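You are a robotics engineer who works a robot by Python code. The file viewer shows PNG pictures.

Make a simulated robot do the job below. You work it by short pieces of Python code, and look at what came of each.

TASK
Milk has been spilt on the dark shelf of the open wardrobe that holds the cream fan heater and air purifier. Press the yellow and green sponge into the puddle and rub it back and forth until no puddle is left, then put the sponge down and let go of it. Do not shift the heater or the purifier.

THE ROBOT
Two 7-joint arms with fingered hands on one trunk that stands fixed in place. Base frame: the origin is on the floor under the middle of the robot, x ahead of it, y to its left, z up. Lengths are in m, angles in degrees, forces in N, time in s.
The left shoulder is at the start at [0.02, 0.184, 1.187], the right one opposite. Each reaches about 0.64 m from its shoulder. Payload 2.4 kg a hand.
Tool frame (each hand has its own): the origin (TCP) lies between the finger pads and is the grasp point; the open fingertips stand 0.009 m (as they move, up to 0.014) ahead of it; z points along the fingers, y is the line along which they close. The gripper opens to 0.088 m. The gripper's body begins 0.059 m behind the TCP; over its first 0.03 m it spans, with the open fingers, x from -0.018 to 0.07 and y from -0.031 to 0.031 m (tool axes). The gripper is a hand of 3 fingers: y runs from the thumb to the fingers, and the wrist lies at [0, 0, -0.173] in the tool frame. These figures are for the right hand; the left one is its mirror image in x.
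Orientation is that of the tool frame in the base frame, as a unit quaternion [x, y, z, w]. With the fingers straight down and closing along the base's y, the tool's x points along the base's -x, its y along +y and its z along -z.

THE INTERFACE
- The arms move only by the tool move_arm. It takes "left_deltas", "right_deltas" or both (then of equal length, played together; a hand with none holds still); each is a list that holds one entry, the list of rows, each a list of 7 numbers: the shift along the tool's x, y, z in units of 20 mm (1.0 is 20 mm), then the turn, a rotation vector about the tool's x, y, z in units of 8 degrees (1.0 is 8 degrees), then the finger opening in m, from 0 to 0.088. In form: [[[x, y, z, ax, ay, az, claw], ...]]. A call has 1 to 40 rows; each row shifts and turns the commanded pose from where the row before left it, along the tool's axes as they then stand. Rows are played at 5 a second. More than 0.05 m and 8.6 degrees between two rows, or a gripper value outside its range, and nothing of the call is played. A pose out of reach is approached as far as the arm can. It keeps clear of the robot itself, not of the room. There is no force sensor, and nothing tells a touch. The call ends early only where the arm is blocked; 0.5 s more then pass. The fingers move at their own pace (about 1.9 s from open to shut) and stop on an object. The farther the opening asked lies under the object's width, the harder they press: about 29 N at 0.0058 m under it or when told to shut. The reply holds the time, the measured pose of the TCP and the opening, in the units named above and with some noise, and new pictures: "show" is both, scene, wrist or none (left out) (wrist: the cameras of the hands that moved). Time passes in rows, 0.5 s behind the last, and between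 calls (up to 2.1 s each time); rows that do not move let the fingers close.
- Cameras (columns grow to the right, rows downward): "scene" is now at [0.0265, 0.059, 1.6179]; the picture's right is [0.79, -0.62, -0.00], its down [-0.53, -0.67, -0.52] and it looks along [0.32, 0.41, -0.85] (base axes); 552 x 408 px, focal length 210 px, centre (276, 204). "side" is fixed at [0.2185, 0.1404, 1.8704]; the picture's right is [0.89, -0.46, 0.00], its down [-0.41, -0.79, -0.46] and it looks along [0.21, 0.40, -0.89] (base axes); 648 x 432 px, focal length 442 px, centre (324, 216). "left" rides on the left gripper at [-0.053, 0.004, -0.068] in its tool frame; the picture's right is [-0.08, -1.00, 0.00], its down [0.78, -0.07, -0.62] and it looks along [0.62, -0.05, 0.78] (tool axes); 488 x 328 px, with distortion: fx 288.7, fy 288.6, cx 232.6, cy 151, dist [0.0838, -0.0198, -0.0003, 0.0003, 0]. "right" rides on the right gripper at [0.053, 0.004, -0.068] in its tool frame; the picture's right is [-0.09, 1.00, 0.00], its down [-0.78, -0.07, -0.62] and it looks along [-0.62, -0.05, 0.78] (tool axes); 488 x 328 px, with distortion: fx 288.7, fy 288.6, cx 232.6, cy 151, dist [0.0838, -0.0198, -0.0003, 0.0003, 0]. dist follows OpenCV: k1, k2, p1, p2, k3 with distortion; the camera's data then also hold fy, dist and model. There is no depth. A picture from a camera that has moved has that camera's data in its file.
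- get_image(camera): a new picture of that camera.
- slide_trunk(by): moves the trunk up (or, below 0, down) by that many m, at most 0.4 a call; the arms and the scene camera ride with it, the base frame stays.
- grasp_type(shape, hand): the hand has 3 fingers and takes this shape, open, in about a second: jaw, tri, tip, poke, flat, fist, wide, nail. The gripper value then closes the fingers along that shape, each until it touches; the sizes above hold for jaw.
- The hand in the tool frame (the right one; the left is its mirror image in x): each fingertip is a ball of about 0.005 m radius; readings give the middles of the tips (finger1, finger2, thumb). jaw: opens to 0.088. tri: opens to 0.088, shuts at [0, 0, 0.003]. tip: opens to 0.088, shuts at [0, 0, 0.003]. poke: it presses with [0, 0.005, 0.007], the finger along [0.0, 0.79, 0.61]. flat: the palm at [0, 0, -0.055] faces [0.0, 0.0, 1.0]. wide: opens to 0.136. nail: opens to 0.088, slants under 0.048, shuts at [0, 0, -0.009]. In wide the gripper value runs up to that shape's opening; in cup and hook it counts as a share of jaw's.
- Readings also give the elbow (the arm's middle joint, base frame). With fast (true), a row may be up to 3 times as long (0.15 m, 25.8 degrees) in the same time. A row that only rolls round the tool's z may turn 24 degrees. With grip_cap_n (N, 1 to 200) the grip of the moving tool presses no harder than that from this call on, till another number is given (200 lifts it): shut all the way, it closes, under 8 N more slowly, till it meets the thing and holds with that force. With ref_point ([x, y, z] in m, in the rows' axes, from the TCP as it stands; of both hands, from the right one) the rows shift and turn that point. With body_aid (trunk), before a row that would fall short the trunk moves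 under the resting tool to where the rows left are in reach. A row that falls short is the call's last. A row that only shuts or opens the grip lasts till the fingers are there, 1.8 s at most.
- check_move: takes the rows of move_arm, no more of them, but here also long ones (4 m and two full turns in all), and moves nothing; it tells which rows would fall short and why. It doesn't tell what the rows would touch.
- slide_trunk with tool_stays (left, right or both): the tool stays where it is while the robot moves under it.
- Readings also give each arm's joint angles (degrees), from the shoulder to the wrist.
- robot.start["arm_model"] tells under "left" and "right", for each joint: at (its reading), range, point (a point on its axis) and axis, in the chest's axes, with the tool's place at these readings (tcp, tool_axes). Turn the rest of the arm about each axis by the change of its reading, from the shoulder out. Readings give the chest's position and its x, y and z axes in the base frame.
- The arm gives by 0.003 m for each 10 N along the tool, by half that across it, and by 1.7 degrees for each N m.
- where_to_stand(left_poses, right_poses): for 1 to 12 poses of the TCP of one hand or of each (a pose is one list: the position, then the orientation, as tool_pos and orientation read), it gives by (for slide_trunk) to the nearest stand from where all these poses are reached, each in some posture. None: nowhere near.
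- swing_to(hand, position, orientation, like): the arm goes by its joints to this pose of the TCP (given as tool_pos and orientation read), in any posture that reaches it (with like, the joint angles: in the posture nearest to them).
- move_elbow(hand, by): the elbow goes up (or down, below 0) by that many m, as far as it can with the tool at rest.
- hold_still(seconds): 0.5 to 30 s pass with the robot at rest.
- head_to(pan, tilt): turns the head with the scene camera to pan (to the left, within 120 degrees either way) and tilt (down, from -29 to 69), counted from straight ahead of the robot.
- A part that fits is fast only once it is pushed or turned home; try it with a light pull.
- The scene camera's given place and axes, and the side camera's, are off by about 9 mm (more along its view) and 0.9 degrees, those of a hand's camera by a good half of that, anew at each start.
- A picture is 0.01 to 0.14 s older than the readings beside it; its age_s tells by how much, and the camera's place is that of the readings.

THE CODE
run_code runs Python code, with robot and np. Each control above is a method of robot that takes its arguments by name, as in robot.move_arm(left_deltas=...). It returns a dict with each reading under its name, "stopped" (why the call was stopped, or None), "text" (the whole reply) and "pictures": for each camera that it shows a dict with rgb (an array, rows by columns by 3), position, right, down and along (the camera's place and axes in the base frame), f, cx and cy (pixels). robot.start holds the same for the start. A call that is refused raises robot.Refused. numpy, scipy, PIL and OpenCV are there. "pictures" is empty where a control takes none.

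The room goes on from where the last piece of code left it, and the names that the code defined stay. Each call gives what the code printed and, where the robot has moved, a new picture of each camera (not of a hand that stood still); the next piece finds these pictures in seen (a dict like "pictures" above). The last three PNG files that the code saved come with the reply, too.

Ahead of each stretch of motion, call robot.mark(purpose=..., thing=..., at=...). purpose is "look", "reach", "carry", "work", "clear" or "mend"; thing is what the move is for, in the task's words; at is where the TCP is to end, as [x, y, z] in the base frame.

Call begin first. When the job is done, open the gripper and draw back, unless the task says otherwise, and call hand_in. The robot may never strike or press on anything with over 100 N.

Request:
begin()

```text
The code runs in /workdir/runs/start0.
clock: 0.0
left_tool_pos: [0.2472, 0.2692, 1.0795]
left_orientation: [0.0, 1.0, -0.001, 0.001]
left_opening: 0.0879
left_shape: jaw
left_fingertips: [[-0.0082, 0.0483, 0.0028], [0.0076, 0.0486, 0.0032], [0.0001, -0.0504, 0.003]]
left_joint angles: [158.2, -10.9, -30.7, 127.0, 30.1, -42.9, 40.9]
left_elbow: [0.1293, 0.1534, 1.4005]
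right_tool_pos: [0.2728, 0.0417, 1.0814]
right_orientation: [0.0, 1.0, 0.0, -0.001]
right_opening: 0.0881
right_shape: jaw
right_fingertips: [[0.0085, 0.0489, 0.0037], [-0.0081, 0.0487, 0.0041], [0.0001, -0.0501, 0.0024]]
right_joint angles: [140.0, -6.7, 53.2, 96.7, -33.4, -57.1, -22.5]
right_elbow: [0.1834, -0.134, 1.3582]
trunk travel left (down, up): [-0.4, 0.43]
chest position: [0.0002, -0.0002, 1.1865]
chest axes: [[1.0, 0.0, -0.0002], [0.0, 1.0, -0.0001], [0.0002, 0.0001, 1.0]]
head pan, tilt: [51.9, 58.7]
at 0 s; pictures: scene, right, left, side
```

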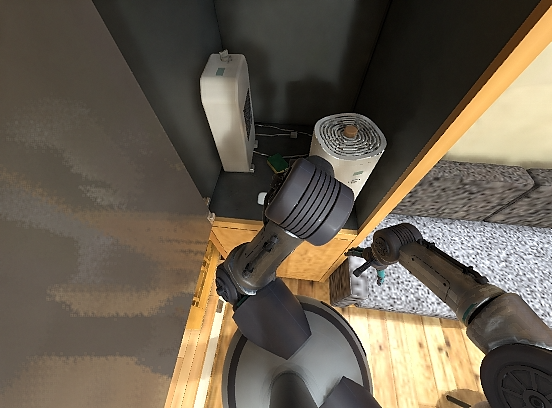

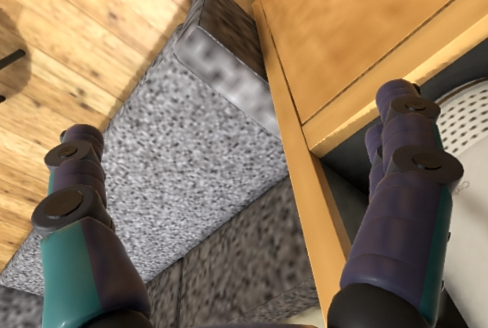

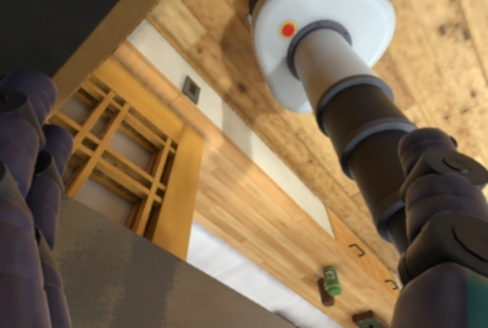

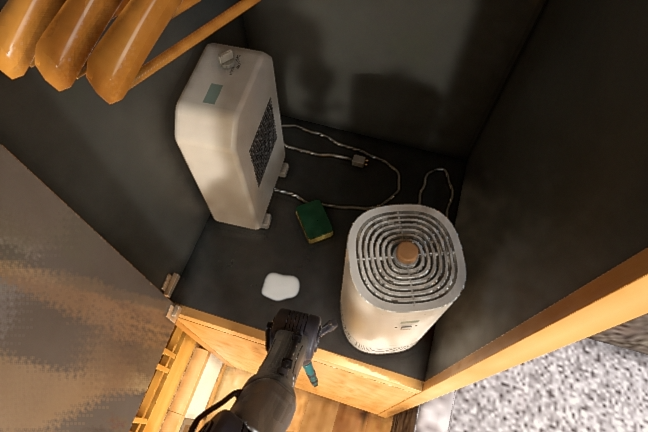

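```python
import numpy as np, cv2
from PIL import Image
s=robot.start
print({k:(v if k not in('pictures','text') else None) for k,v in s.items()})
for k,p in s['pictures'].items():
    print(k,{a:b for a,b in p.items() if a!='rgb'})
def crop(p,x0,y0,x1,y1,z,name):
    im=Image.fromarray(p['rgb'][y0:y1,x0:x1]).resize(((x1-x0)*z,(y1-y0)*z),Image.BICUBIC); im.save(name)
P=s['pictures']
crop(P['side'],150,110,480,400,3,'a.png')
crop(P['scene'],180,100,400,300,5,'b.png')
crop(P['side'],250,180,360,320,8,'c.png')
```

```text
{'stopped': None, 'text': None, 'clock': 0.0, 'left_tool_pos': [0.2472, 0.2692, 1.0795], 'left_orientation': [0.0, 1.0, -0.001, 0.001], 'left_opening': 0.0879, 'left_shape': 'jaw', 'left_fingertips': [[-0.0082, 0.0483, 0.0028], [0.0076, 0.0486, 0.0032], [0.0001, -0.0504, 0.003]], 'left_joint angles': [158.2, -10.9, -30.7, 127.0, 30.1, -42.9, 40.9], 'left_elbow': [0.1293, 0.1534, 1.4005], 'right_tool_pos': [0.2728, 0.0417, 1.0814], 'right_orientation': [0.0, 1.0, 0.0, -0.001], 'right_opening': 0.0881, 'right_shape': 'jaw', 'right_fingertips': [[0.0085, 0.0489, 0.0037], [-0.0081, 0.0487, 0.0041], [0.0001, -0.0501, 0.0024]], 'right_joint angles': [140.0, -6.7, 53.2, 96.7, -33.4, -57.1, -22.5], 'right_elbow': [0.1834, -0.134, 1.3582], 'trunk travel left (down, up)': [-0.4, 0.43], 'chest position': [0.0002, -0.0002, 1.1865], 'chest axes': [[1.0, 0.0, -0.0002], [0.0, 1.0, -0.0001], [0.0002, 0.0001, 1.0]], 'head pan, tilt': [51.9, 58.7], 'pictures': None, 'arm_model': {'left': {'at': [158.18, -10.93, -30.72, 127.03, 30.07, -42.93, 40.91], 'range': [[-66.0, 170.0], [-23.0, 147.0], [-147.0, 147.0], [2.0, 144.0], [-164.0, 164.0], [-115.0, 115.0], [-172.0, 172.0]], 'point': [[0.0197, 0.1231, 0.0002], [0.0197, 0.1842, 0.0002], [0.0459, 0.1706, 0.0657], [0.1288, 0.152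, 0.2123], [0.1812, 0.1923, 0.176], [0.2482, 0.2696, 0.0661], [0.2482, 0.2696, 0.0111]], 'axis': [[0.0, -1.0, -0.0001], [-0.9284, 0.0, 0.3715], [-0.3648, 0.1897, -0.9116], [-0.4138, 0.844, 0.3412], [-0.4462, -0.5147, 0.7321], [0.7557, -0.6549, 0.0001], [-0.0002, 0.0, 1.0]], 'slides': [False, False, False, False, False, False, False], 'tcp': [0.2482, 0.2696, -0.107], 'tool_axes': [[-1.0, 0.0, -0.0002], [0.0, 1.0, 0.0], [0.0002, 0.0, -1.0]]}, 'right': {'at': [139.97, -6.71, 53.19, 96.72, -33.38, -57.08, -22.52], 'range': [[-66.0, 170.0], [-23.0, 147.0], [-147.0, 147.0], [2.0, 144.0], [-164.0, 164.0], [-115.0, 115.0], [-172.0, 172.0]], 'point': [[0.0197, -0.1233, 0.0002], [0.0197, -0.1844, 0.0002], [0.0656, -0.176, 0.0548], [0.1829, -0.1356, 0.1702], [0.2235, -0.0753, 0.1502], [0.2717, 0.0412, 0.0687], [0.2718, 0.0412, 0.0137]], 'axis': [[0.0, -1.0, -0.0001], [0.7659, 0.0, -0.643], [0.6386, 0.1168, 0.7606], [-0.6582, 0.595, 0.4612], [0.3212, 0.776, -0.5428], [0.9242, -0.3818, 0.001], [0.0013, 0.0004, -1.0]], 'slides': [False, False, False, False, False, False, False], 'tcp': [0.2719, 0.0413, -0.1043], 'tool_axes': [[-1.0, -0.0013, -0.0013], [-0.0013, 1.0, 0.0004], [0.0013, 0.0004, -1.0]]}}}
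scene {'position': array([0.0265, 0.059 , 1.6179]), 'right': array([ 7.873e-01, -6.165e-01, -1.000e-04]), 'down': array([-0.527 , -0.6729, -0.5191]), 'along': array([ 0.3199,  0.4087, -0.8547]), 'f': 209.7, 'cx': 276.0, 'cy': 204.0, 'age_s': 0.034}
right {'position': array([0.219 , 0.0446, 1.1499]), 'right': array([8.310e-02, 9.965e-01, 2.000e-04]), 'down': array([ 0.7802, -0.0652,  0.622 ]), 'along': array([ 0.6198, -0.0516, -0.783 ]), 'f': 288.7, 'cx': 232.6, 'cy': 151.0, 'fy': 288.6, 'dist': array([ 0.0838, -0.0198, -0.0003,  0.0003,  0.    ]), 'model': 'radial', 'age_s': 0.026}
left {'position': array([0.302 , 0.2745, 1.1462]), 'right': array([ 0.0854, -0.9963, -0.002 ]), 'down': array([-0.7807, -0.0681,  0.6212]), 'along': array([-0.619 , -0.0514, -0.7837]), 'f': 288.7, 'cx': 232.6, 'cy': 151.0, 'fy': 288.6, 'dist': array([ 0.0838, -0.0198, -0.0003,  0.0003,  0.    ]), 'model': 'radial', 'age_s': 0.04}
side {'position': array([0.2185, 0.1404, 1.8704]), 'right': array([ 0.8855, -0.4646,  0.    ]), 'down': array([-0.4132, -0.7876, -0.4572]), 'along': array([ 0.2124,  0.4048, -0.8894]), 'f': 442.4, 'cx': 324.0, 'cy': 216.0, 'age_s': 0.064}
at 0 s; pictures: a.png, b.png, c.png
```

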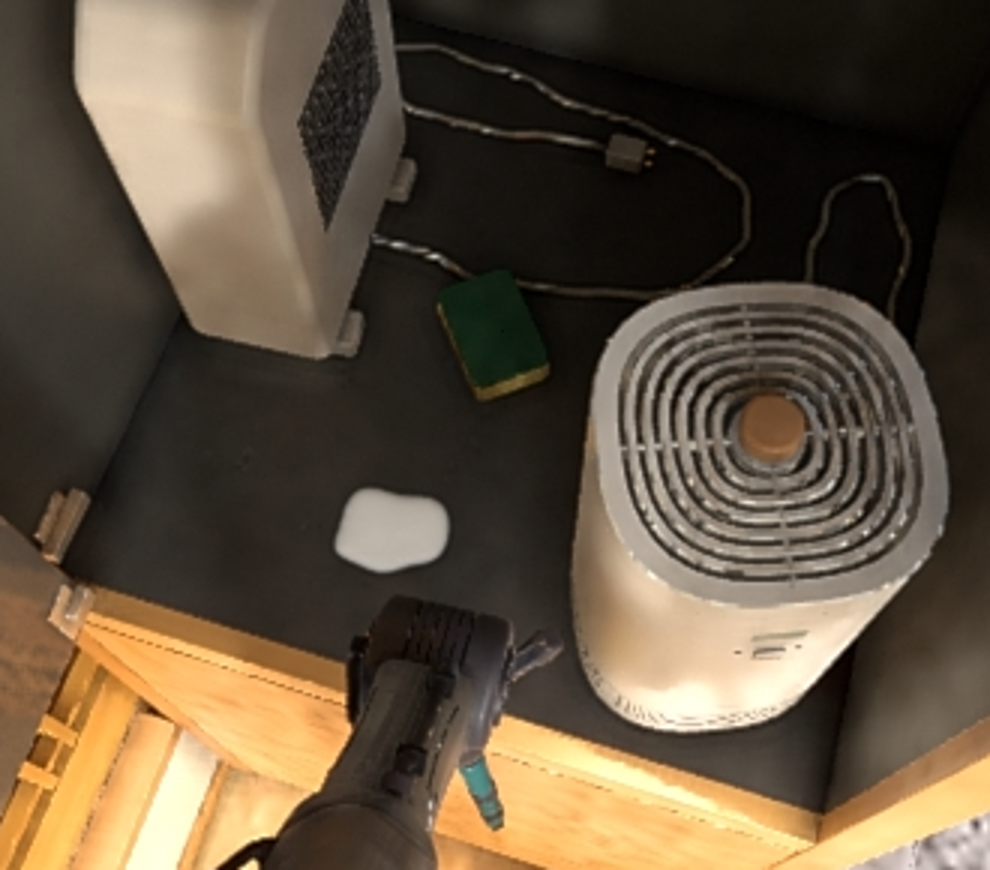

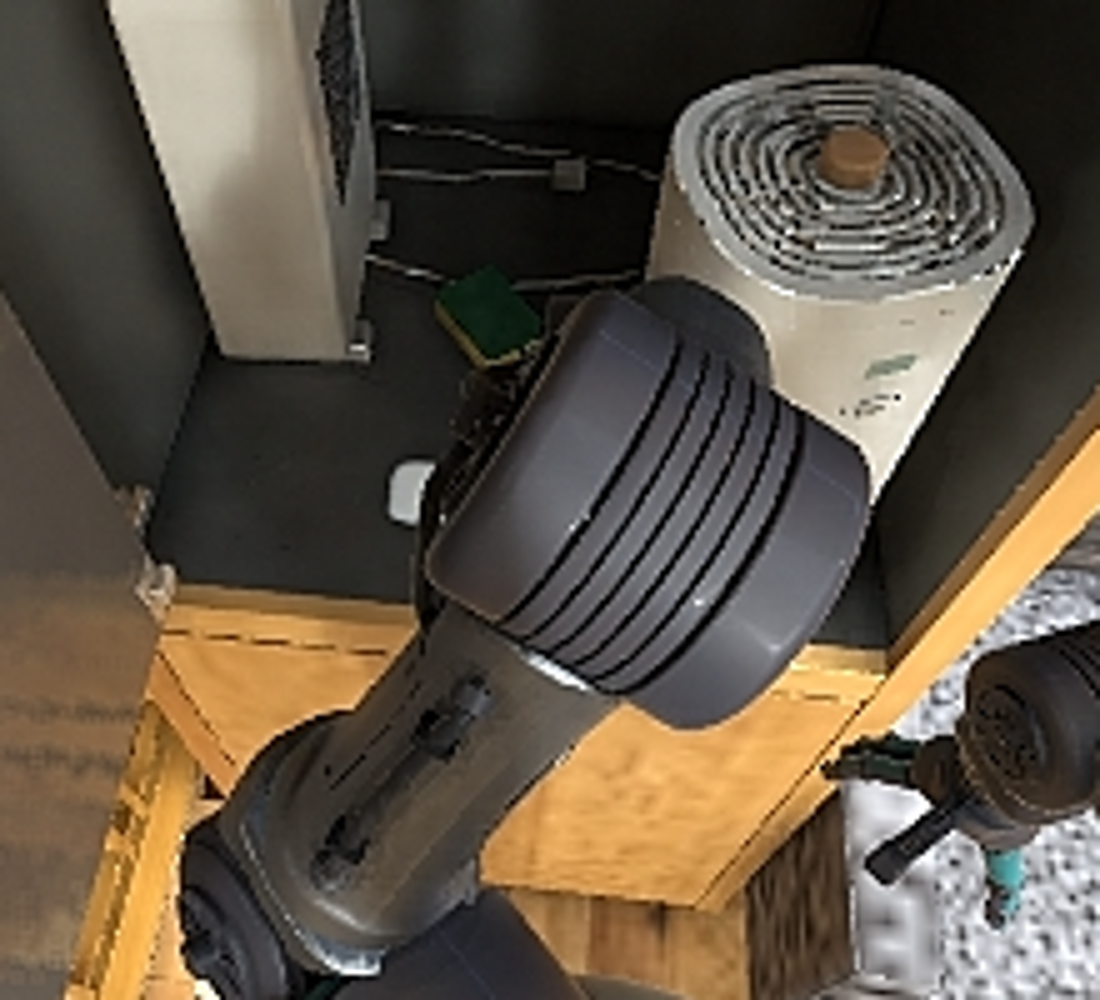

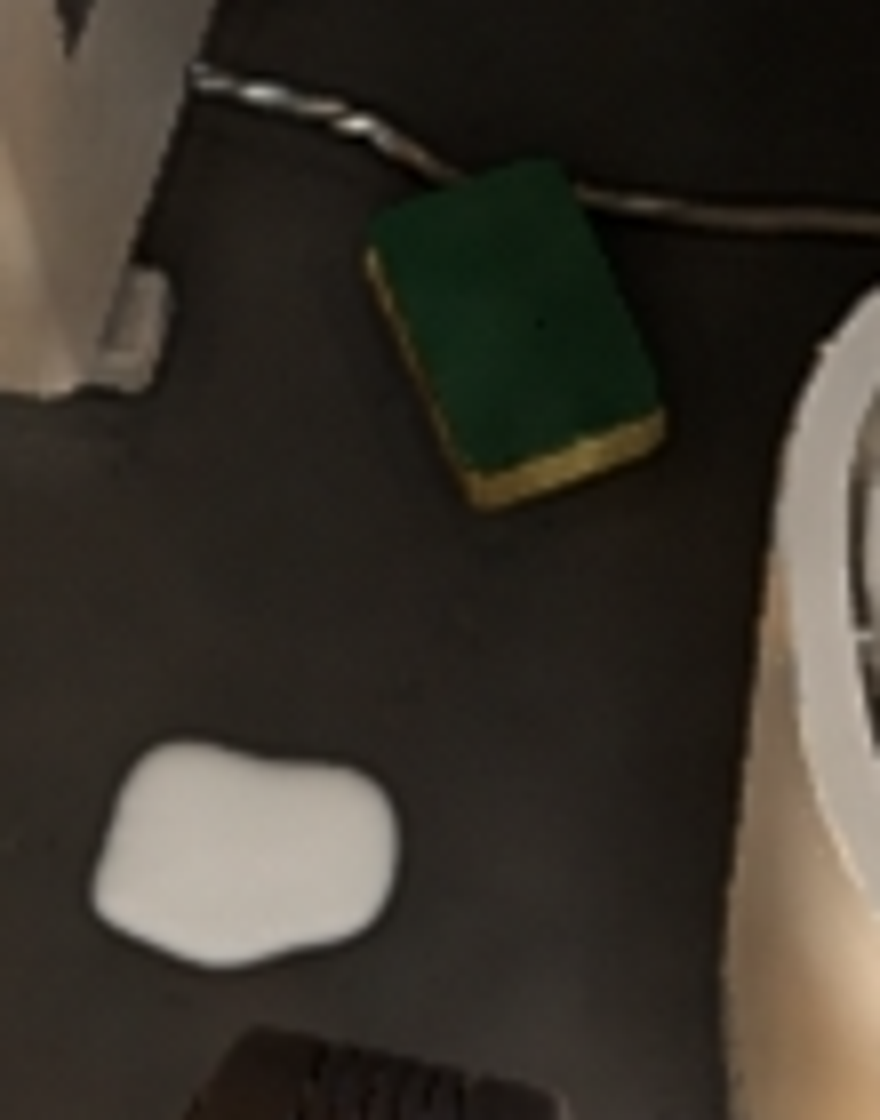

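```python
def ray(p,u,v):
    if 'dist' in p:
        K=np.array([[p['f'],0,p['cx']],[0,p['fy'],p['cy']],[0,0,1]])
        x,y=cv2.undistortPoints(np.array([[[u,v]]],float),K,np.array(p['dist']))[0,0]
    else:
        x,y=(u-p['cx'])/p['f'],(v-p['cy'])/p['f']
    d=p['along']+x*p['right']+y*p['down']
    return np.array(p['position']),d/np.linalg.norm(d)
def tri(rs):
    A=np.zeros((3,3));b=np.zeros(3)
    for o,d in rs:
        M=np.eye(3)-np.outer(d,d);A+=M;b+=M@o
    X=np.linalg.solve(A,b)
    return X,[round(float(np.linalg.norm(np.cross(X-o,d))),4) for o,d in rs]
def onz(r,z):
    o,d=r; return o+d*(z-o[2])/d[2]
def proj(p,X):
    q=np.array(X)-p['position'];x,y,z=q@p['right'],q@p['down'],q@p['along']
    x/=z;y/=z
    if 'dist' in p:
        k1,k2,p1,p2,k3=p['dist'];r2=x*x+y*y;g=1+k1*r2+k2*r2*r2
        x,y=x*g+2*p1*x*y+p2*(r2+2*x*x),y*g+p1*(r2+2*y*y)+2*p2*x*y
    return np.array([p['cx']+p['f']*x,p['cy']+p['f']*y])
A=lambda u,v:ray(P['side'],150+u/3-.5,110+v/3-.5)
B=lambda u,v:ray(P['scene'],180+u/5-.5,100+v/5-.5)
C=lambda u,v:ray(P['side'],250+u/8-.5,180+v/8-.5)
np.set_printoptions(precision=4,suppress=True)
for n,rs in dict(sp1=[C(368,220),B(437,296)],sp2=[C(548,152),B(491,263)],sp3=[C(472,480),B(488,358)],plug=[A(626,153),B(568,174)],knob=[A(773,424),B(855,152)],fr=[A(820,815),B(887,650)],fr3=[A(820,815),B(887,650),ray(P['right'],308,150)],fr2=[A(820,815),ray(P['right'],308,150)],fl=[A(92,588),B(175,586)],foot=[A(355,355),B(368,360)],heatL=[A(193,330),B(222,356)],
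   hknob=[ray(P['side'],228,57),ray(P['scene'],224,54)],hlabel=[ray(P['side'],213,93),ray(P['scene'],220,71.5)]).items():
    print(n,*tri(rs))
print('left tips in side',[proj(P['side'],np.array(s['left_tool_pos'])+np.array([0,y,0])) for y in(-.05,.05)])
crop(P['side'],0,0,648,432,2,'a.png')
crop(P['scene'],0,0,552,408,2,'b.png')
```

```text
sp1 [0.4027 0.6226 0.9105] [0.0104, 0.0104]
sp2 [0.4582 0.6117 0.9255] [0.0092, 0.0092]
sp3 [0.3881 0.5259 0.9235] [0.0084, 0.0084]
plug [0.6084 0.6759 0.9045] [0.0081, 0.0081]
knob [0.4543 0.3026 1.25  ] [0.0097, 0.0097]
fr [0.4514 0.1368 0.9165] [0.0101, 0.0101]
fr3 [0.476  0.1355 0.8469] [0.0154, 0.0177, 0.0124]
fr2 [0.474  0.138  0.8304] [0.0102, 0.0102]
fl [0.0663 0.532  0.8734] [0.0133, 0.0133]
foot [0.3207 0.6163 0.8855] [0.0088, 0.0088]
heatL [0.2132 0.6886 0.9027] [0.0105, 0.0105]
hknob [0.3553 0.7552 1.2994] [0.0062, 0.0062]
hlabel [0.3044 0.7026 1.284 ] [0.0077, 0.0077]
left tips in side [array([317.3191, 387.6551]), array([291.3778, 334.2058])]
at 0 s; pictures: a.png, b.png
```

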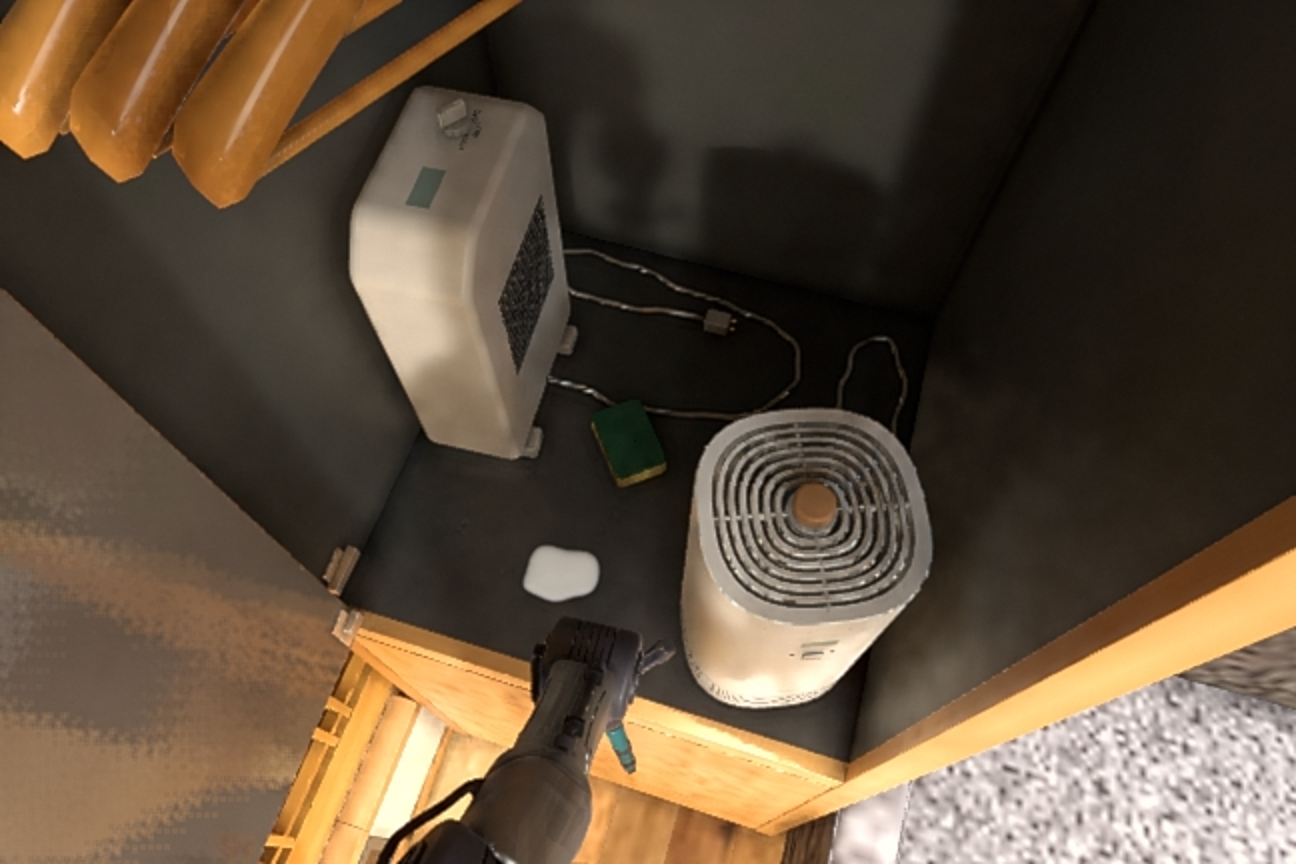

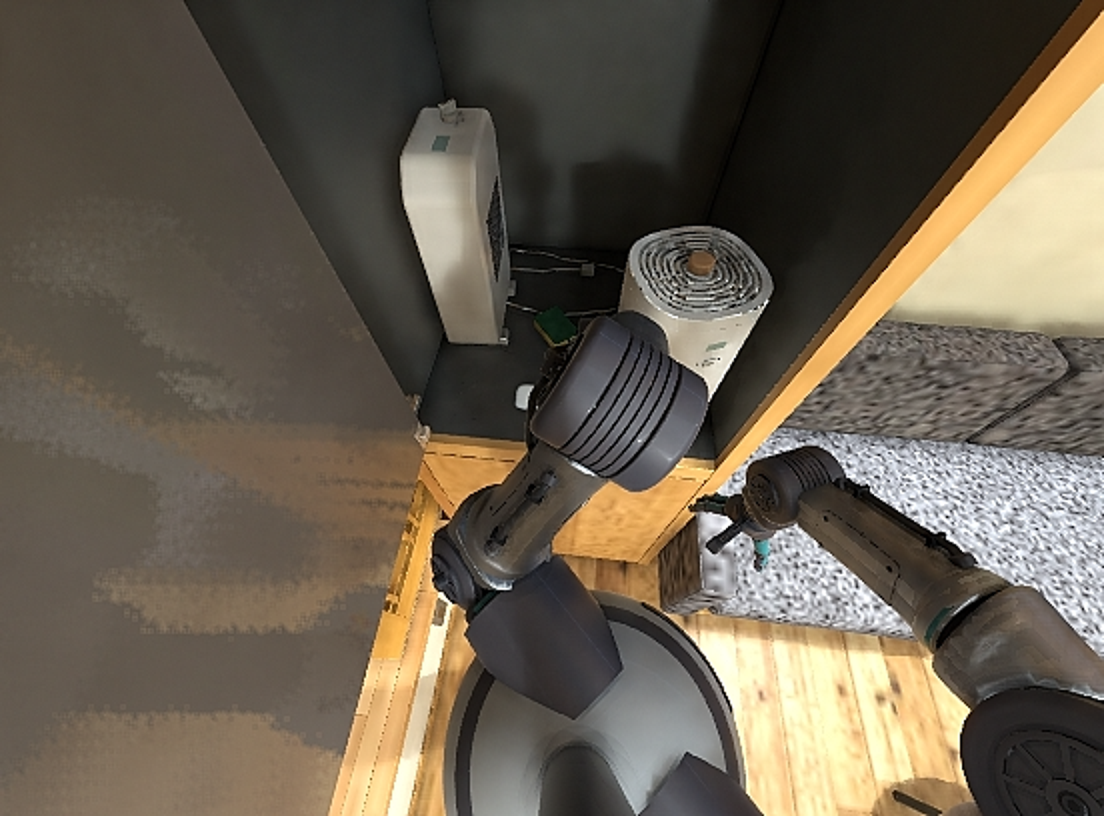

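```python
def avg(cam,n=8):
    ps=[robot.get_image(camera=cam)['pictures'][cam] for _ in range(n)]
    p=dict(ps[-1]); p['rgb']=np.mean([q['rgb'].astype(float) for q in ps],0).round().astype(np.uint8)
    for k in('position','right','down','along'): p[k]=np.mean([q[k] for q in ps],0)
    return p
P={c:avg(c) for c in('side','scene','right','left')}
from PIL import ImageDraw
def gcrop(p,x0,y0,x1,y1,z,name,g=0.7,step=20,pts=()):
    a=(255*(p['rgb'][y0:y1,x0:x1]/255.)**g).astype(np.uint8)
    im=Image.fromarray(a).resize(((x1-x0)*z,(y1-y0)*z),Image.BICUBIC);d=ImageDraw.Draw(im)
    for x in range((x0//step+1)*step,x1,step):
        d.line([((x-x0+.5)*z,0),((x-x0+.5)*z,8)],fill='cyan');d.text(((x-x0+.5)*z+2,8),str(x),fill='cyan')
    for y in range((y0//step+1)*step,y1,step):
        d.line([(0,(y-y0+.5)*z),(8,(y-y0+.5)*z)],fill='cyan');d.text((10,(y-y0+.5)*z-5),str(y),fill='cyan')
    for u,v in pts:
        X,Y=(u-x0+.5)*z,(v-y0+.5)*z;d.ellipse([X-3,Y-3,X+3,Y+3],outline='red')
    im.save(name)
gcrop(P['right'],0,0,488,328,3,'a.png')
gcrop(P['scene'],190,110,420,310,6,'b.png')
gcrop(P['side'],150,130,490,432,4,'c.png')
```

```text
at 0 s; pictures: a.png, b.png, c.png
```

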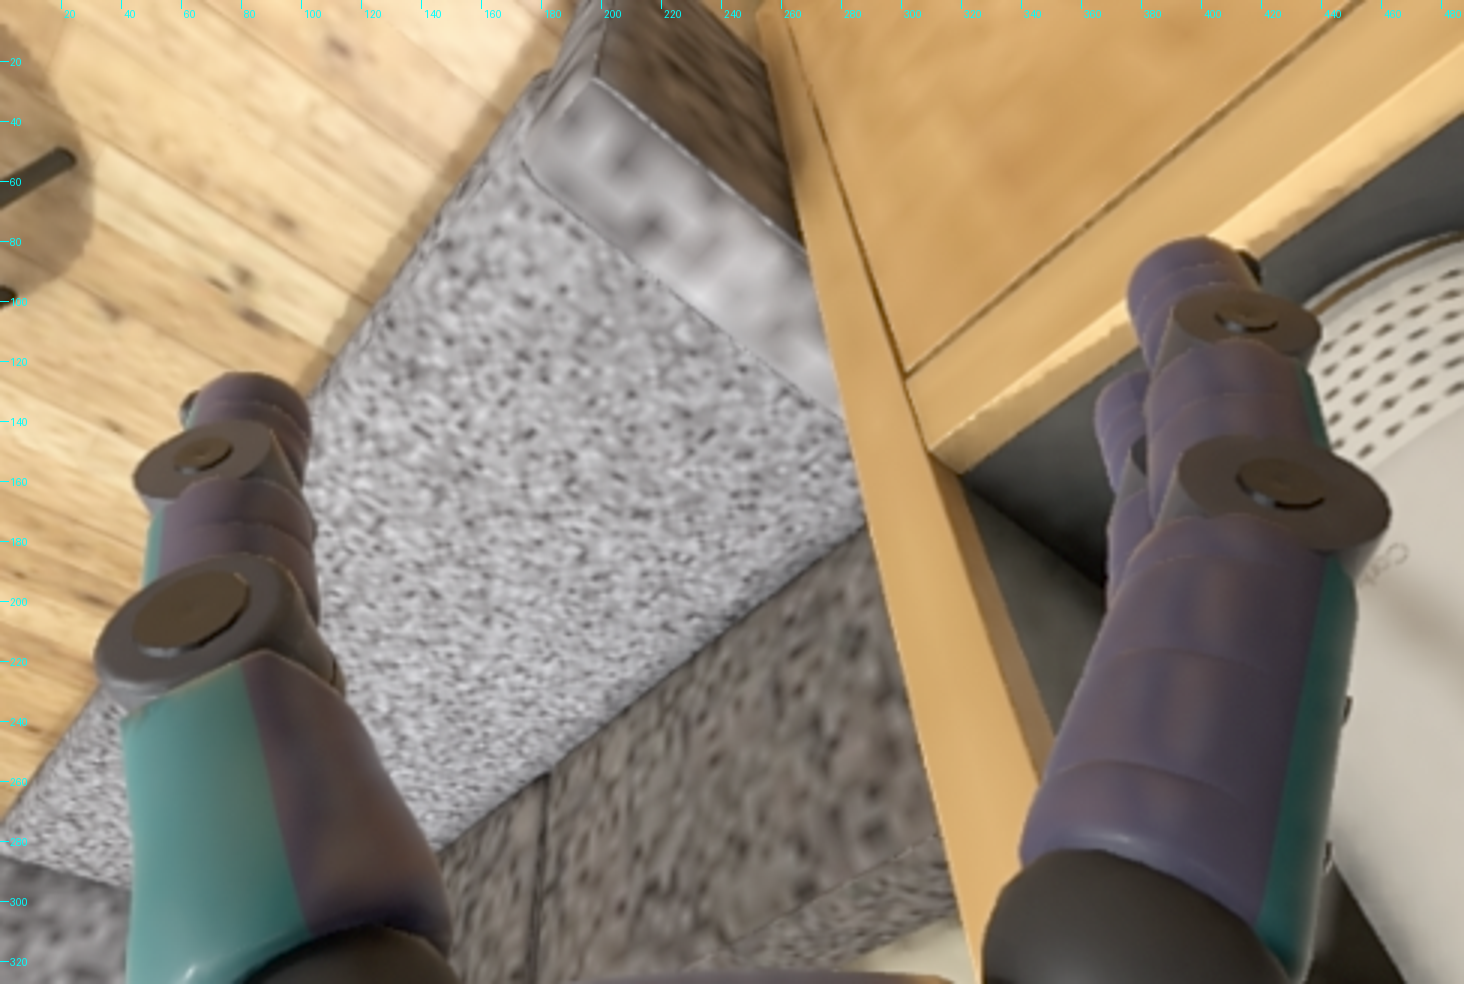

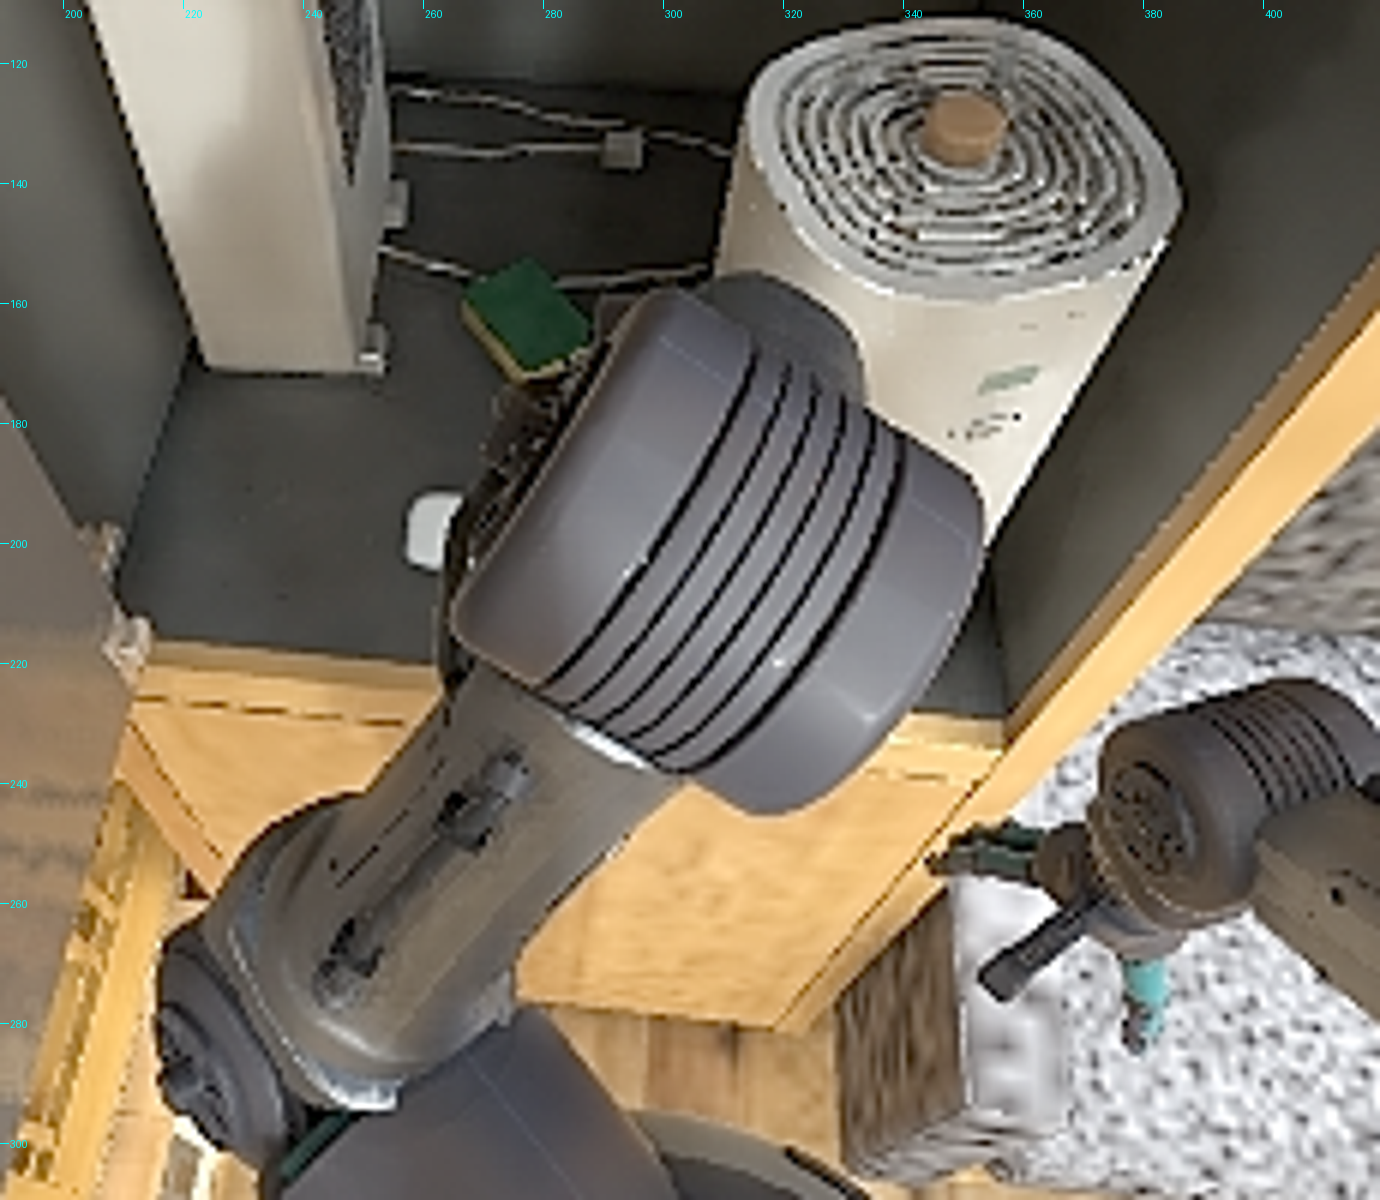

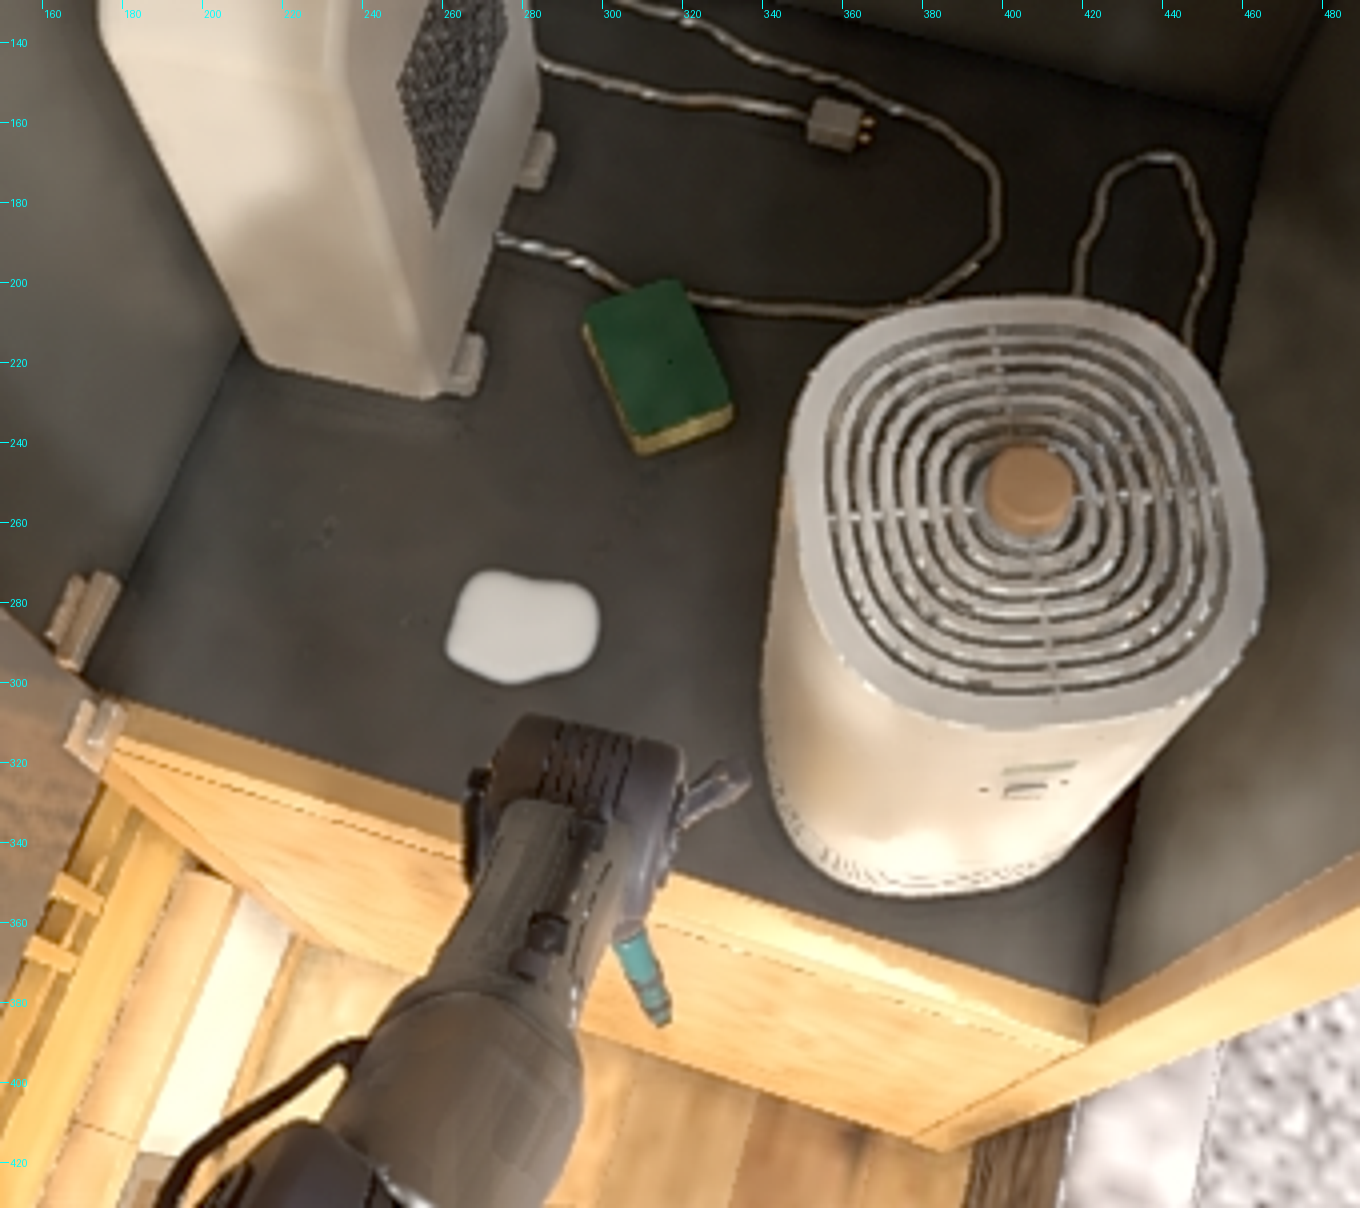

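```python
from scipy.optimize import least_squares
from scipy.spatial.transform import Rotation as Rot
r_=lambda u,v:('right0',(u/3-.5,v/3-.5))
b_=lambda u,v:('scene0',(190+u/6-.5,110+v/6-.5))
c_=lambda u,v:('side',(150+u/4-.5,130+v/4-.5))
views={'right0':(P['right'],'right'),'scene0':(P['scene'],'scene'),'side':(P['side'],'side')}
obs=dict(
 inner=[r_(960,474),b_(1004,717),c_(1096,1006)],
 front=[r_(930,450),b_(1003,750),c_(1087,1042)],
 drawer=[r_(905,377),b_(975,781),c_(1036,1070)],
 dbot=[b_(773,1027),c_(915,1140)],
 sp1=[b_(462,296),c_(584,312)],sp2=[b_(528,257),c_(675,277)],sp3=[b_(526,372),c_(635,438)],
 plug=[b_(623,148),c_(835,123)],knob=[b_(966,122),c_(1030,486)],
 foot=[b_(383,373),c_(472,395)],foot2=[b_(404,227),c_(543,190)],
 label=[b_(1010,378),c_(1040,768)],
 hlabel=[('side',(212.5,93.2)),('scene0',(219.7,71.3))],
 drawL=[b_(132,700),c_(112,752)],
)
known=[(b_(1137,1043),[0.2728,0.0417-0.0501,1.0814-0.0024]),(b_(938,862),[0.2728,0.0417+0.0488,1.0814-0.0037]),(c_(660,1016),[0.2472,0.2692-0.0504,1.0795-0.003])]
onshelf=['inner','front','foot','foot2']
def corr(p,e):
    R=np.array([p['right'],p['down'],p['along']]).T
    R2=R@Rot.from_rotvec(e[3:]).as_matrix()
    q=dict(p);q['position']=p['position']+R@e[:3];q['right'],q['down'],q['along']=R2.T
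    return q
cams=['scene','side','right','left']
sig={'scene':np.array([.005,.005,.009,.009,.009,.009]),'side':np.array([.005,.005,.009,.009,.009,.009]),'right':np.array([.003,.003,.005,.005,.005,.005]),'left':np.array([.003,.003,.005,.005,.005,.005])}
def BA():
    names=list(obs)
    X0=[tri([ray(views[v][0],*uv) for v,uv in obs[n]])[0] for n in names]
    x0=np.r_[np.zeros(24),0.87,np.ravel(X0)]
    def f(x):
        E={c:x[6*i:6*i+6] for i,c in enumerate(cams)}
        V={k:corr(p,E[c]) for k,(p,c) in views.items()}
        X=dict(zip(names,x[25:].reshape(-1,3)));r=[]
        for c in cams:r+=list(E[c]/sig[c])
        for n in names:
            for v,uv in obs[n]: r+=list((proj(V[v],X[n])-uv)/(0.7 if views[v][1] in('scene','side') else 1.2))
        for (v,uv),Xk in known: r+=list((proj(V[v],Xk)-uv)/(1.0 if views[v][1] in('scene','side') else 3))
        for n in onshelf:r.append((X[n][2]-x[24])/0.003)
        r+=list((X['drawer'][:2]-X['dbot'][:2])/0.003)+list((X['drawer'][:2]-X['front'][:2])/0.004)
        r.append((X['drawer'][2]-X['drawL'][2])/0.002)
        r+=[(X['sp1'][2]-X['sp2'][2])/0.002,(X['sp1'][2]-X['sp3'][2])/0.002]
        return np.array(r)
    o=least_squares(f,x0,loss='soft_l1',f_scale=2)
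    cov=np.linalg.inv(o.jac.T@o.jac);x=o.x
    E={c:x[6*i:6*i+6] for i,c in enumerate(cams)}
    print('cost',o.cost,'shelf z',x[24],np.sqrt(cov[24,24]))
    for c in cams:print(c,E[c][:3],np.degrees(E[c][3:]))
    X=dict(zip(names,x[25:].reshape(-1,3)));sd=np.sqrt(np.diag(cov))[25:].reshape(-1,3)
    V={k:corr(p,E[c]) for k,(p,c) in views.items()}
    for n,d in zip(names,sd):print(n,X[n],d,[np.round(proj(V[v],X[n])-uv,1).tolist() for v,uv in obs[n]])
    return E,V,X,x[24]
E,V,X,zs=BA()
S=lambda u,v,z:onz(ray(V['side'],*c_(u,v)[1]),z)
print('sponge top',[S(u,v,X['sp1'][2]) for u,v in[(584,312),(675,277),(734,402),(635,438)]])
print('sponge near bottom',S(641,457,zs),S(734,421,zs))
print('puddle',[S(u,v,zs) for u,v in[(522,626),(445,650),(490,570),(590,590),(598,640),(510,684)]])
print('pur top',[S(u,v,X['knob'][2]-.015) for u,v in[(790,470),(815,365),(900,305),(1060,295),(1200,360),(1265,580),(1200,690),(1050,730),(900,705),(820,620)]])
print('pur base',[S(u,v,zs) for u,v in[(762,680),(775,800),(850,885),(950,895),(1050,865)]])
print('heater base',[S(u,v,zs) for u,v in[(258,365),(430,400),(472,395),(555,140)]])
print('shelf',[S(u,v,zs) for u,v in[(85,675),(125,700),(1096,1006),(1265,120),(235,345)]])
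```

```text
cost 27.862946781018785 shelf z 0.8740310305194268 0.008046078245750302
scene [-0.0095 -0.0008  0.0026] [-0.3103 -0.3236  0.2378]
side [ 0.0095  0.0022 -0.0027] [-0.3028 -0.3043 -0.1417]
right [ 0.003   0.0017 -0.0032] [-0.0761  0.1888  0.0586]
left [-0. -0. -0.] [ 0.  0. -0.]
inner [0.4619 0.138  0.8735] [0.0042 0.0022 0.0079] [[-0.2, 0.9], [-0.3, 0.8], [-0.2, -0.2]]
front [0.4465 0.1245 0.8743] [0.0041 0.0021 0.008 ] [[-0.0, 0.4], [-0.0, 0.1], [-0.5, 0.4]]
drawer [0.4337 0.1217 0.8362] [0.0051 0.0023 0.0105] [[0.8, -0.9], [-0.1, 1.2], [4.7, -0.8]]
dbot [0.4357 0.121  0.066 ] [0.0061 0.0036 0.0361] [[0.7, -0.3], [-0.9, 0.1]]
sp1 [0.3971 0.6256 0.9006] [0.0046 0.0076 0.0108] [[0.0, -0.4], [-0.0, 0.2]]
sp2 [0.459  0.6223 0.9008] [0.0052 0.0077 0.0109] [[0.1, 0.3], [-0.0, -0.2]]
sp3 [0.3874 0.5348 0.9007] [0.0042 0.0063 0.0108] [[-0.0, 0.1], [0.0, -0.0]]
plug [0.6109 0.6852 0.8851] [0.0086 0.0109 0.0151] [[0.0, 0.0], [-0.0, -0.0]]
knob [0.4584 0.3073 1.2352] [0.004  0.0032 0.006 ] [[-0.3, -0.1], [0.1, 0.1]]
foot [0.3148 0.6189 0.8742] [0.0038 0.0064 0.0085] [[-0.1, 0.1], [0.1, -0.0]]
foot2 [0.4177 0.7346 0.8741] [0.0049 0.008  0.0085] [[0.1, 0.0], [-0.0, -0.0]]
label [0.4222 0.2216 1.1661] [0.0036 0.0023 0.0066] [[-0.2, -0.1], [0.1, 0.1]]
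hlabel [0.3004 0.7076 1.2765] [0.0041 0.0086 0.0069] [[0.1, 0.0], [-0.2, -0.1]]
drawL [0.0344 0.5222 0.8358] [0.0038 0.0057 0.0106] [[-0.0, -0.9], [-0.1, 0.4]]
sponge top [array([0.3973, 0.6259, 0.9006]), array([0.4588, 0.622 , 0.9006]), array([0.4511, 0.5283, 0.9006]), array([0.3873, 0.5347, 0.9006])]
sponge near bottom [0.3893 0.5326 0.874 ] [0.4512 0.5277 0.874 ]
puddle [array([0.2794, 0.4686, 0.874 ]), array([0.2335, 0.4761, 0.874 ]), array([0.277 , 0.5088, 0.874 ]), array([0.3243, 0.4701, 0.874 ]), array([0.3151, 0.4404, 0.874 ]), array([0.2586, 0.4403, 0.874 ])]
pur top [array([0.3826, 0.3615, 1.2202]), array([0.4142, 0.3977, 1.2202]), array([0.4593, 0.4058, 1.2202]), array([0.5211, 0.3789, 1.2202]), array([0.5555, 0.3267, 1.2202]), array([0.5232, 0.2364, 1.2202]), array([0.4761, 0.212 , 1.2202]), array([0.4179, 0.2252, 1.2202]), array([0.3733, 0.259 , 1.2202]), array([0.3629, 0.3017, 1.2202])]
pur base [array([0.3886, 0.3753, 0.874 ]), array([0.3625, 0.3115, 0.874 ]), array([0.3768, 0.252 , 0.874 ]), array([0.4226, 0.2222, 0.874 ]), array([0.4797, 0.2106, 0.874 ])]
heater base [array([0.2036, 0.7003, 0.874 ]), array([0.29  , 0.6279, 0.874 ]), array([0.3146, 0.6189, 0.874 ]), array([0.4417, 0.7664, 0.874 ])]
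shelf [array([0.0426, 0.5586, 0.874 ]), array([0.0583, 0.5339, 0.874 ]), array([0.4618, 0.1374, 0.874 ]), array([0.8737, 0.5592, 0.874 ]), array([0.1958, 0.7203, 0.874 ])]
at 0 s; pictures: none, as the robot has not moved
```

```python
M=s['arm_model']['left']
def FK(q,chest=np.array([0,0,1.1865])):
    R=np.eye(3);t=np.zeros(3);pts=[]
    for i in range(7):
        p=np.array(M['point'][i]);a=np.array(M['axis'][i]);a=a/np.linalg.norm(a)
        pts.append(R@p+t+chest)
        Ri=Rot.from_rotvec(a*np.radians(q[i]-M['at'][i])).as_matrix()
        t=R@(p-Ri@p)+t;R=R@Ri
    return R@np.array(M['tcp'])+t+chest,R@np.array(M['tool_axes']).T,pts
for e in(2,10,20,30,40,60,90,127,144):
    q=list(M['at']);q[3]=e;p,R,pts=FK(q);print(e,round(np.linalg.norm(pts[5]-pts[1]),4),end='; ')
print()
def ori(h,t,roll=0):
    # heading h of the fingers, tilt t from straight down, roll about the horizontal heading
    R0=Rot.from_quat([0,1,0,0])
    return Rot.from_euler('z',h,degrees=True)*Rot.from_euler('x',roll,degrees=True)*Rot.from_euler('y',-t,degrees=True)*R0
spc=np.array([0.4235,0.578,0.893]);sh=np.array([0.0197,0.184]);pc=np.array([0.458,0.307])
for back in(0,0.012):
  for h in(55,65,75):
    for t in(35,45,55):
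      for roll in(0,-6):
        R=ori(h,t,roll).as_matrix();p=spc-back*np.array([.096,.995,0]);w=p-0.173*R[:,2]
        r=robot.where_to_stand(left_poses=[list(p)+list(Rot.from_matrix(R).as_quat())])
        print(back,h,t,roll,'w',w,'reach %.3f pur %.3f'%(np.linalg.norm(w[:2]-sh),np.linalg.norm(w[:2]-pc)-.103),r['text'][:90].replace('\n',' '))
print('door',[onz(ray(V['scene0'],u,v),zs) for u,v in[(209,232),(185,330),(166,407)]])
```

```text
2 0.4609; 10 0.4629; 20 0.4622; 30 0.458; 40 0.4503; 60 0.4248; 90 0.3627; 127 0.2528; 144 0.1929; 
0 55 35 0 w [0.3666 0.4967 1.0347] reach 0.467 pur 0.108 by: None
0 55 35 -6 w [0.3545 0.5052 1.0339] reach 0.464 pur 0.121 by: None
0 55 45 0 w [0.3533 0.4778 1.0153] reach 0.445 pur 0.097 by: None
0 55 45 -6 w [0.3429 0.4851 1.0147] reach 0.442 pur 0.109 by: None
0 55 55 0 w [0.3422 0.4619 0.9922] reach 0.426 pur 0.090 by: -0.2
0 55 55 -6 w [0.3337 0.4679 0.9917] reach 0.423 pur 0.100 by: -0.2
0 65 35 0 w [0.3816 0.4881 1.0347] reach 0.473 pur 0.094 by: None
0 65 35 -6 w [0.3681 0.4943 1.0339] reach 0.467 pur 0.105 by: None
0 65 45 0 w [0.3718 0.4671 1.0153] reach 0.452 pur 0.079 by: None
0 65 45 -6 w [0.3602 0.4725 1.0147] reach 0.446 pur 0.089 by: None
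0 65 55 0 w [0.3636 0.4496 0.9922] reach 0.435 pur 0.068 by: -0.2
0 65 55 -6 w [0.3542 0.4539 0.9917] reach 0.430 pur 0.077 by: -0.2
0 75 35 0 w [0.3978 0.4822 1.0347] reach 0.482 pur 0.082 by: None
0 75 35 -6 w [0.3835 0.486  1.0339] reach 0.473 pur 0.091 by: None
0 75 45 0 w [0.3918 0.4598 1.0153] reach 0.463 pur 0.064 by: None
0 75 45 -6 w [0.3795 0.4631 1.0147] reach 0.455 pur 0.072 by: None
0 75 55 0 w [0.3868 0.4411 0.9922] reach 0.448 pur 0.049 by: None
0 75 55 -6 w [0.3768 0.4438 0.9917] reach 0.442 pur 0.056 by: None
0.012 55 35 0 w [0.3654 0.4848 1.0347] reach 0.458 pur 0.097 by: None
0.012 55 35 -6 w [0.3533 0.4933 1.0339] reach 0.455 pur 0.111 by: None
0.012 55 45 0 w [0.3522 0.4659 1.0153] reach 0.436 pur 0.088 by: -0.2
0.012 55 45 -6 w [0.3417 0.4732 1.0147] reach 0.433 pur 0.100 by: -0.2
0.012 55 55 0 w [0.3411 0.45   0.9922] reach 0.417 pur 0.082 by: -0.2
0.012 55 55 -6 w [0.3326 0.4559 0.9917] reach 0.415 pur 0.092 by: -0.2
0.012 65 35 0 w [0.3804 0.4761 1.0347] reach 0.464 pur 0.083 by: None
0.012 65 35 -6 w [0.367  0.4824 1.0339] reach 0.458 pur 0.095 by: None
0.012 65 45 0 w [0.3706 0.4552 1.0153] reach 0.444 pur 0.069 by: None
0.012 65 45 -6 w [0.3591 0.4606 1.0147] reach 0.438 pur 0.080 by: -0.2
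0.012 65 55 0 w [0.3625 0.4376 0.9922] reach 0.426 pur 0.059 by: -0.2
0.012 65 55 -6 w [0.3531 0.442  0.9917] reach 0.422 pur 0.068 by: -0.2
0.012 75 35 0 w [0.3967 0.4702 1.0347] reach 0.473 pur 0.071 by: None
0.012 75 35 -6 w [0.3824 0.474  1.0339] reach 0.464 pur 0.080 by: None
0.012 75 45 0 w [0.3907 0.4479 1.0153] reach 0.455 pur 0.053 by: None
0.012 75 45 -6 w [0.3783 0.4512 1.0147] reach 0.447 pur 0.062 by: None
0.012 75 55 0 w [0.3857 0.4292 0.9922] reach 0.441 pur 0.039 by: None
0.012 75 55 -6 w [0.3757 0.4319 0.9917] reach 0.434 pur 0.047 by: -0.2
door [array([0.0123, 0.4808, 0.874 ]), array([-0.202 ,  0.2401,  0.874 ]), array([-0.3174,  0.111 ,  0.874 ])]
at 0 s; pictures: scene, side
```

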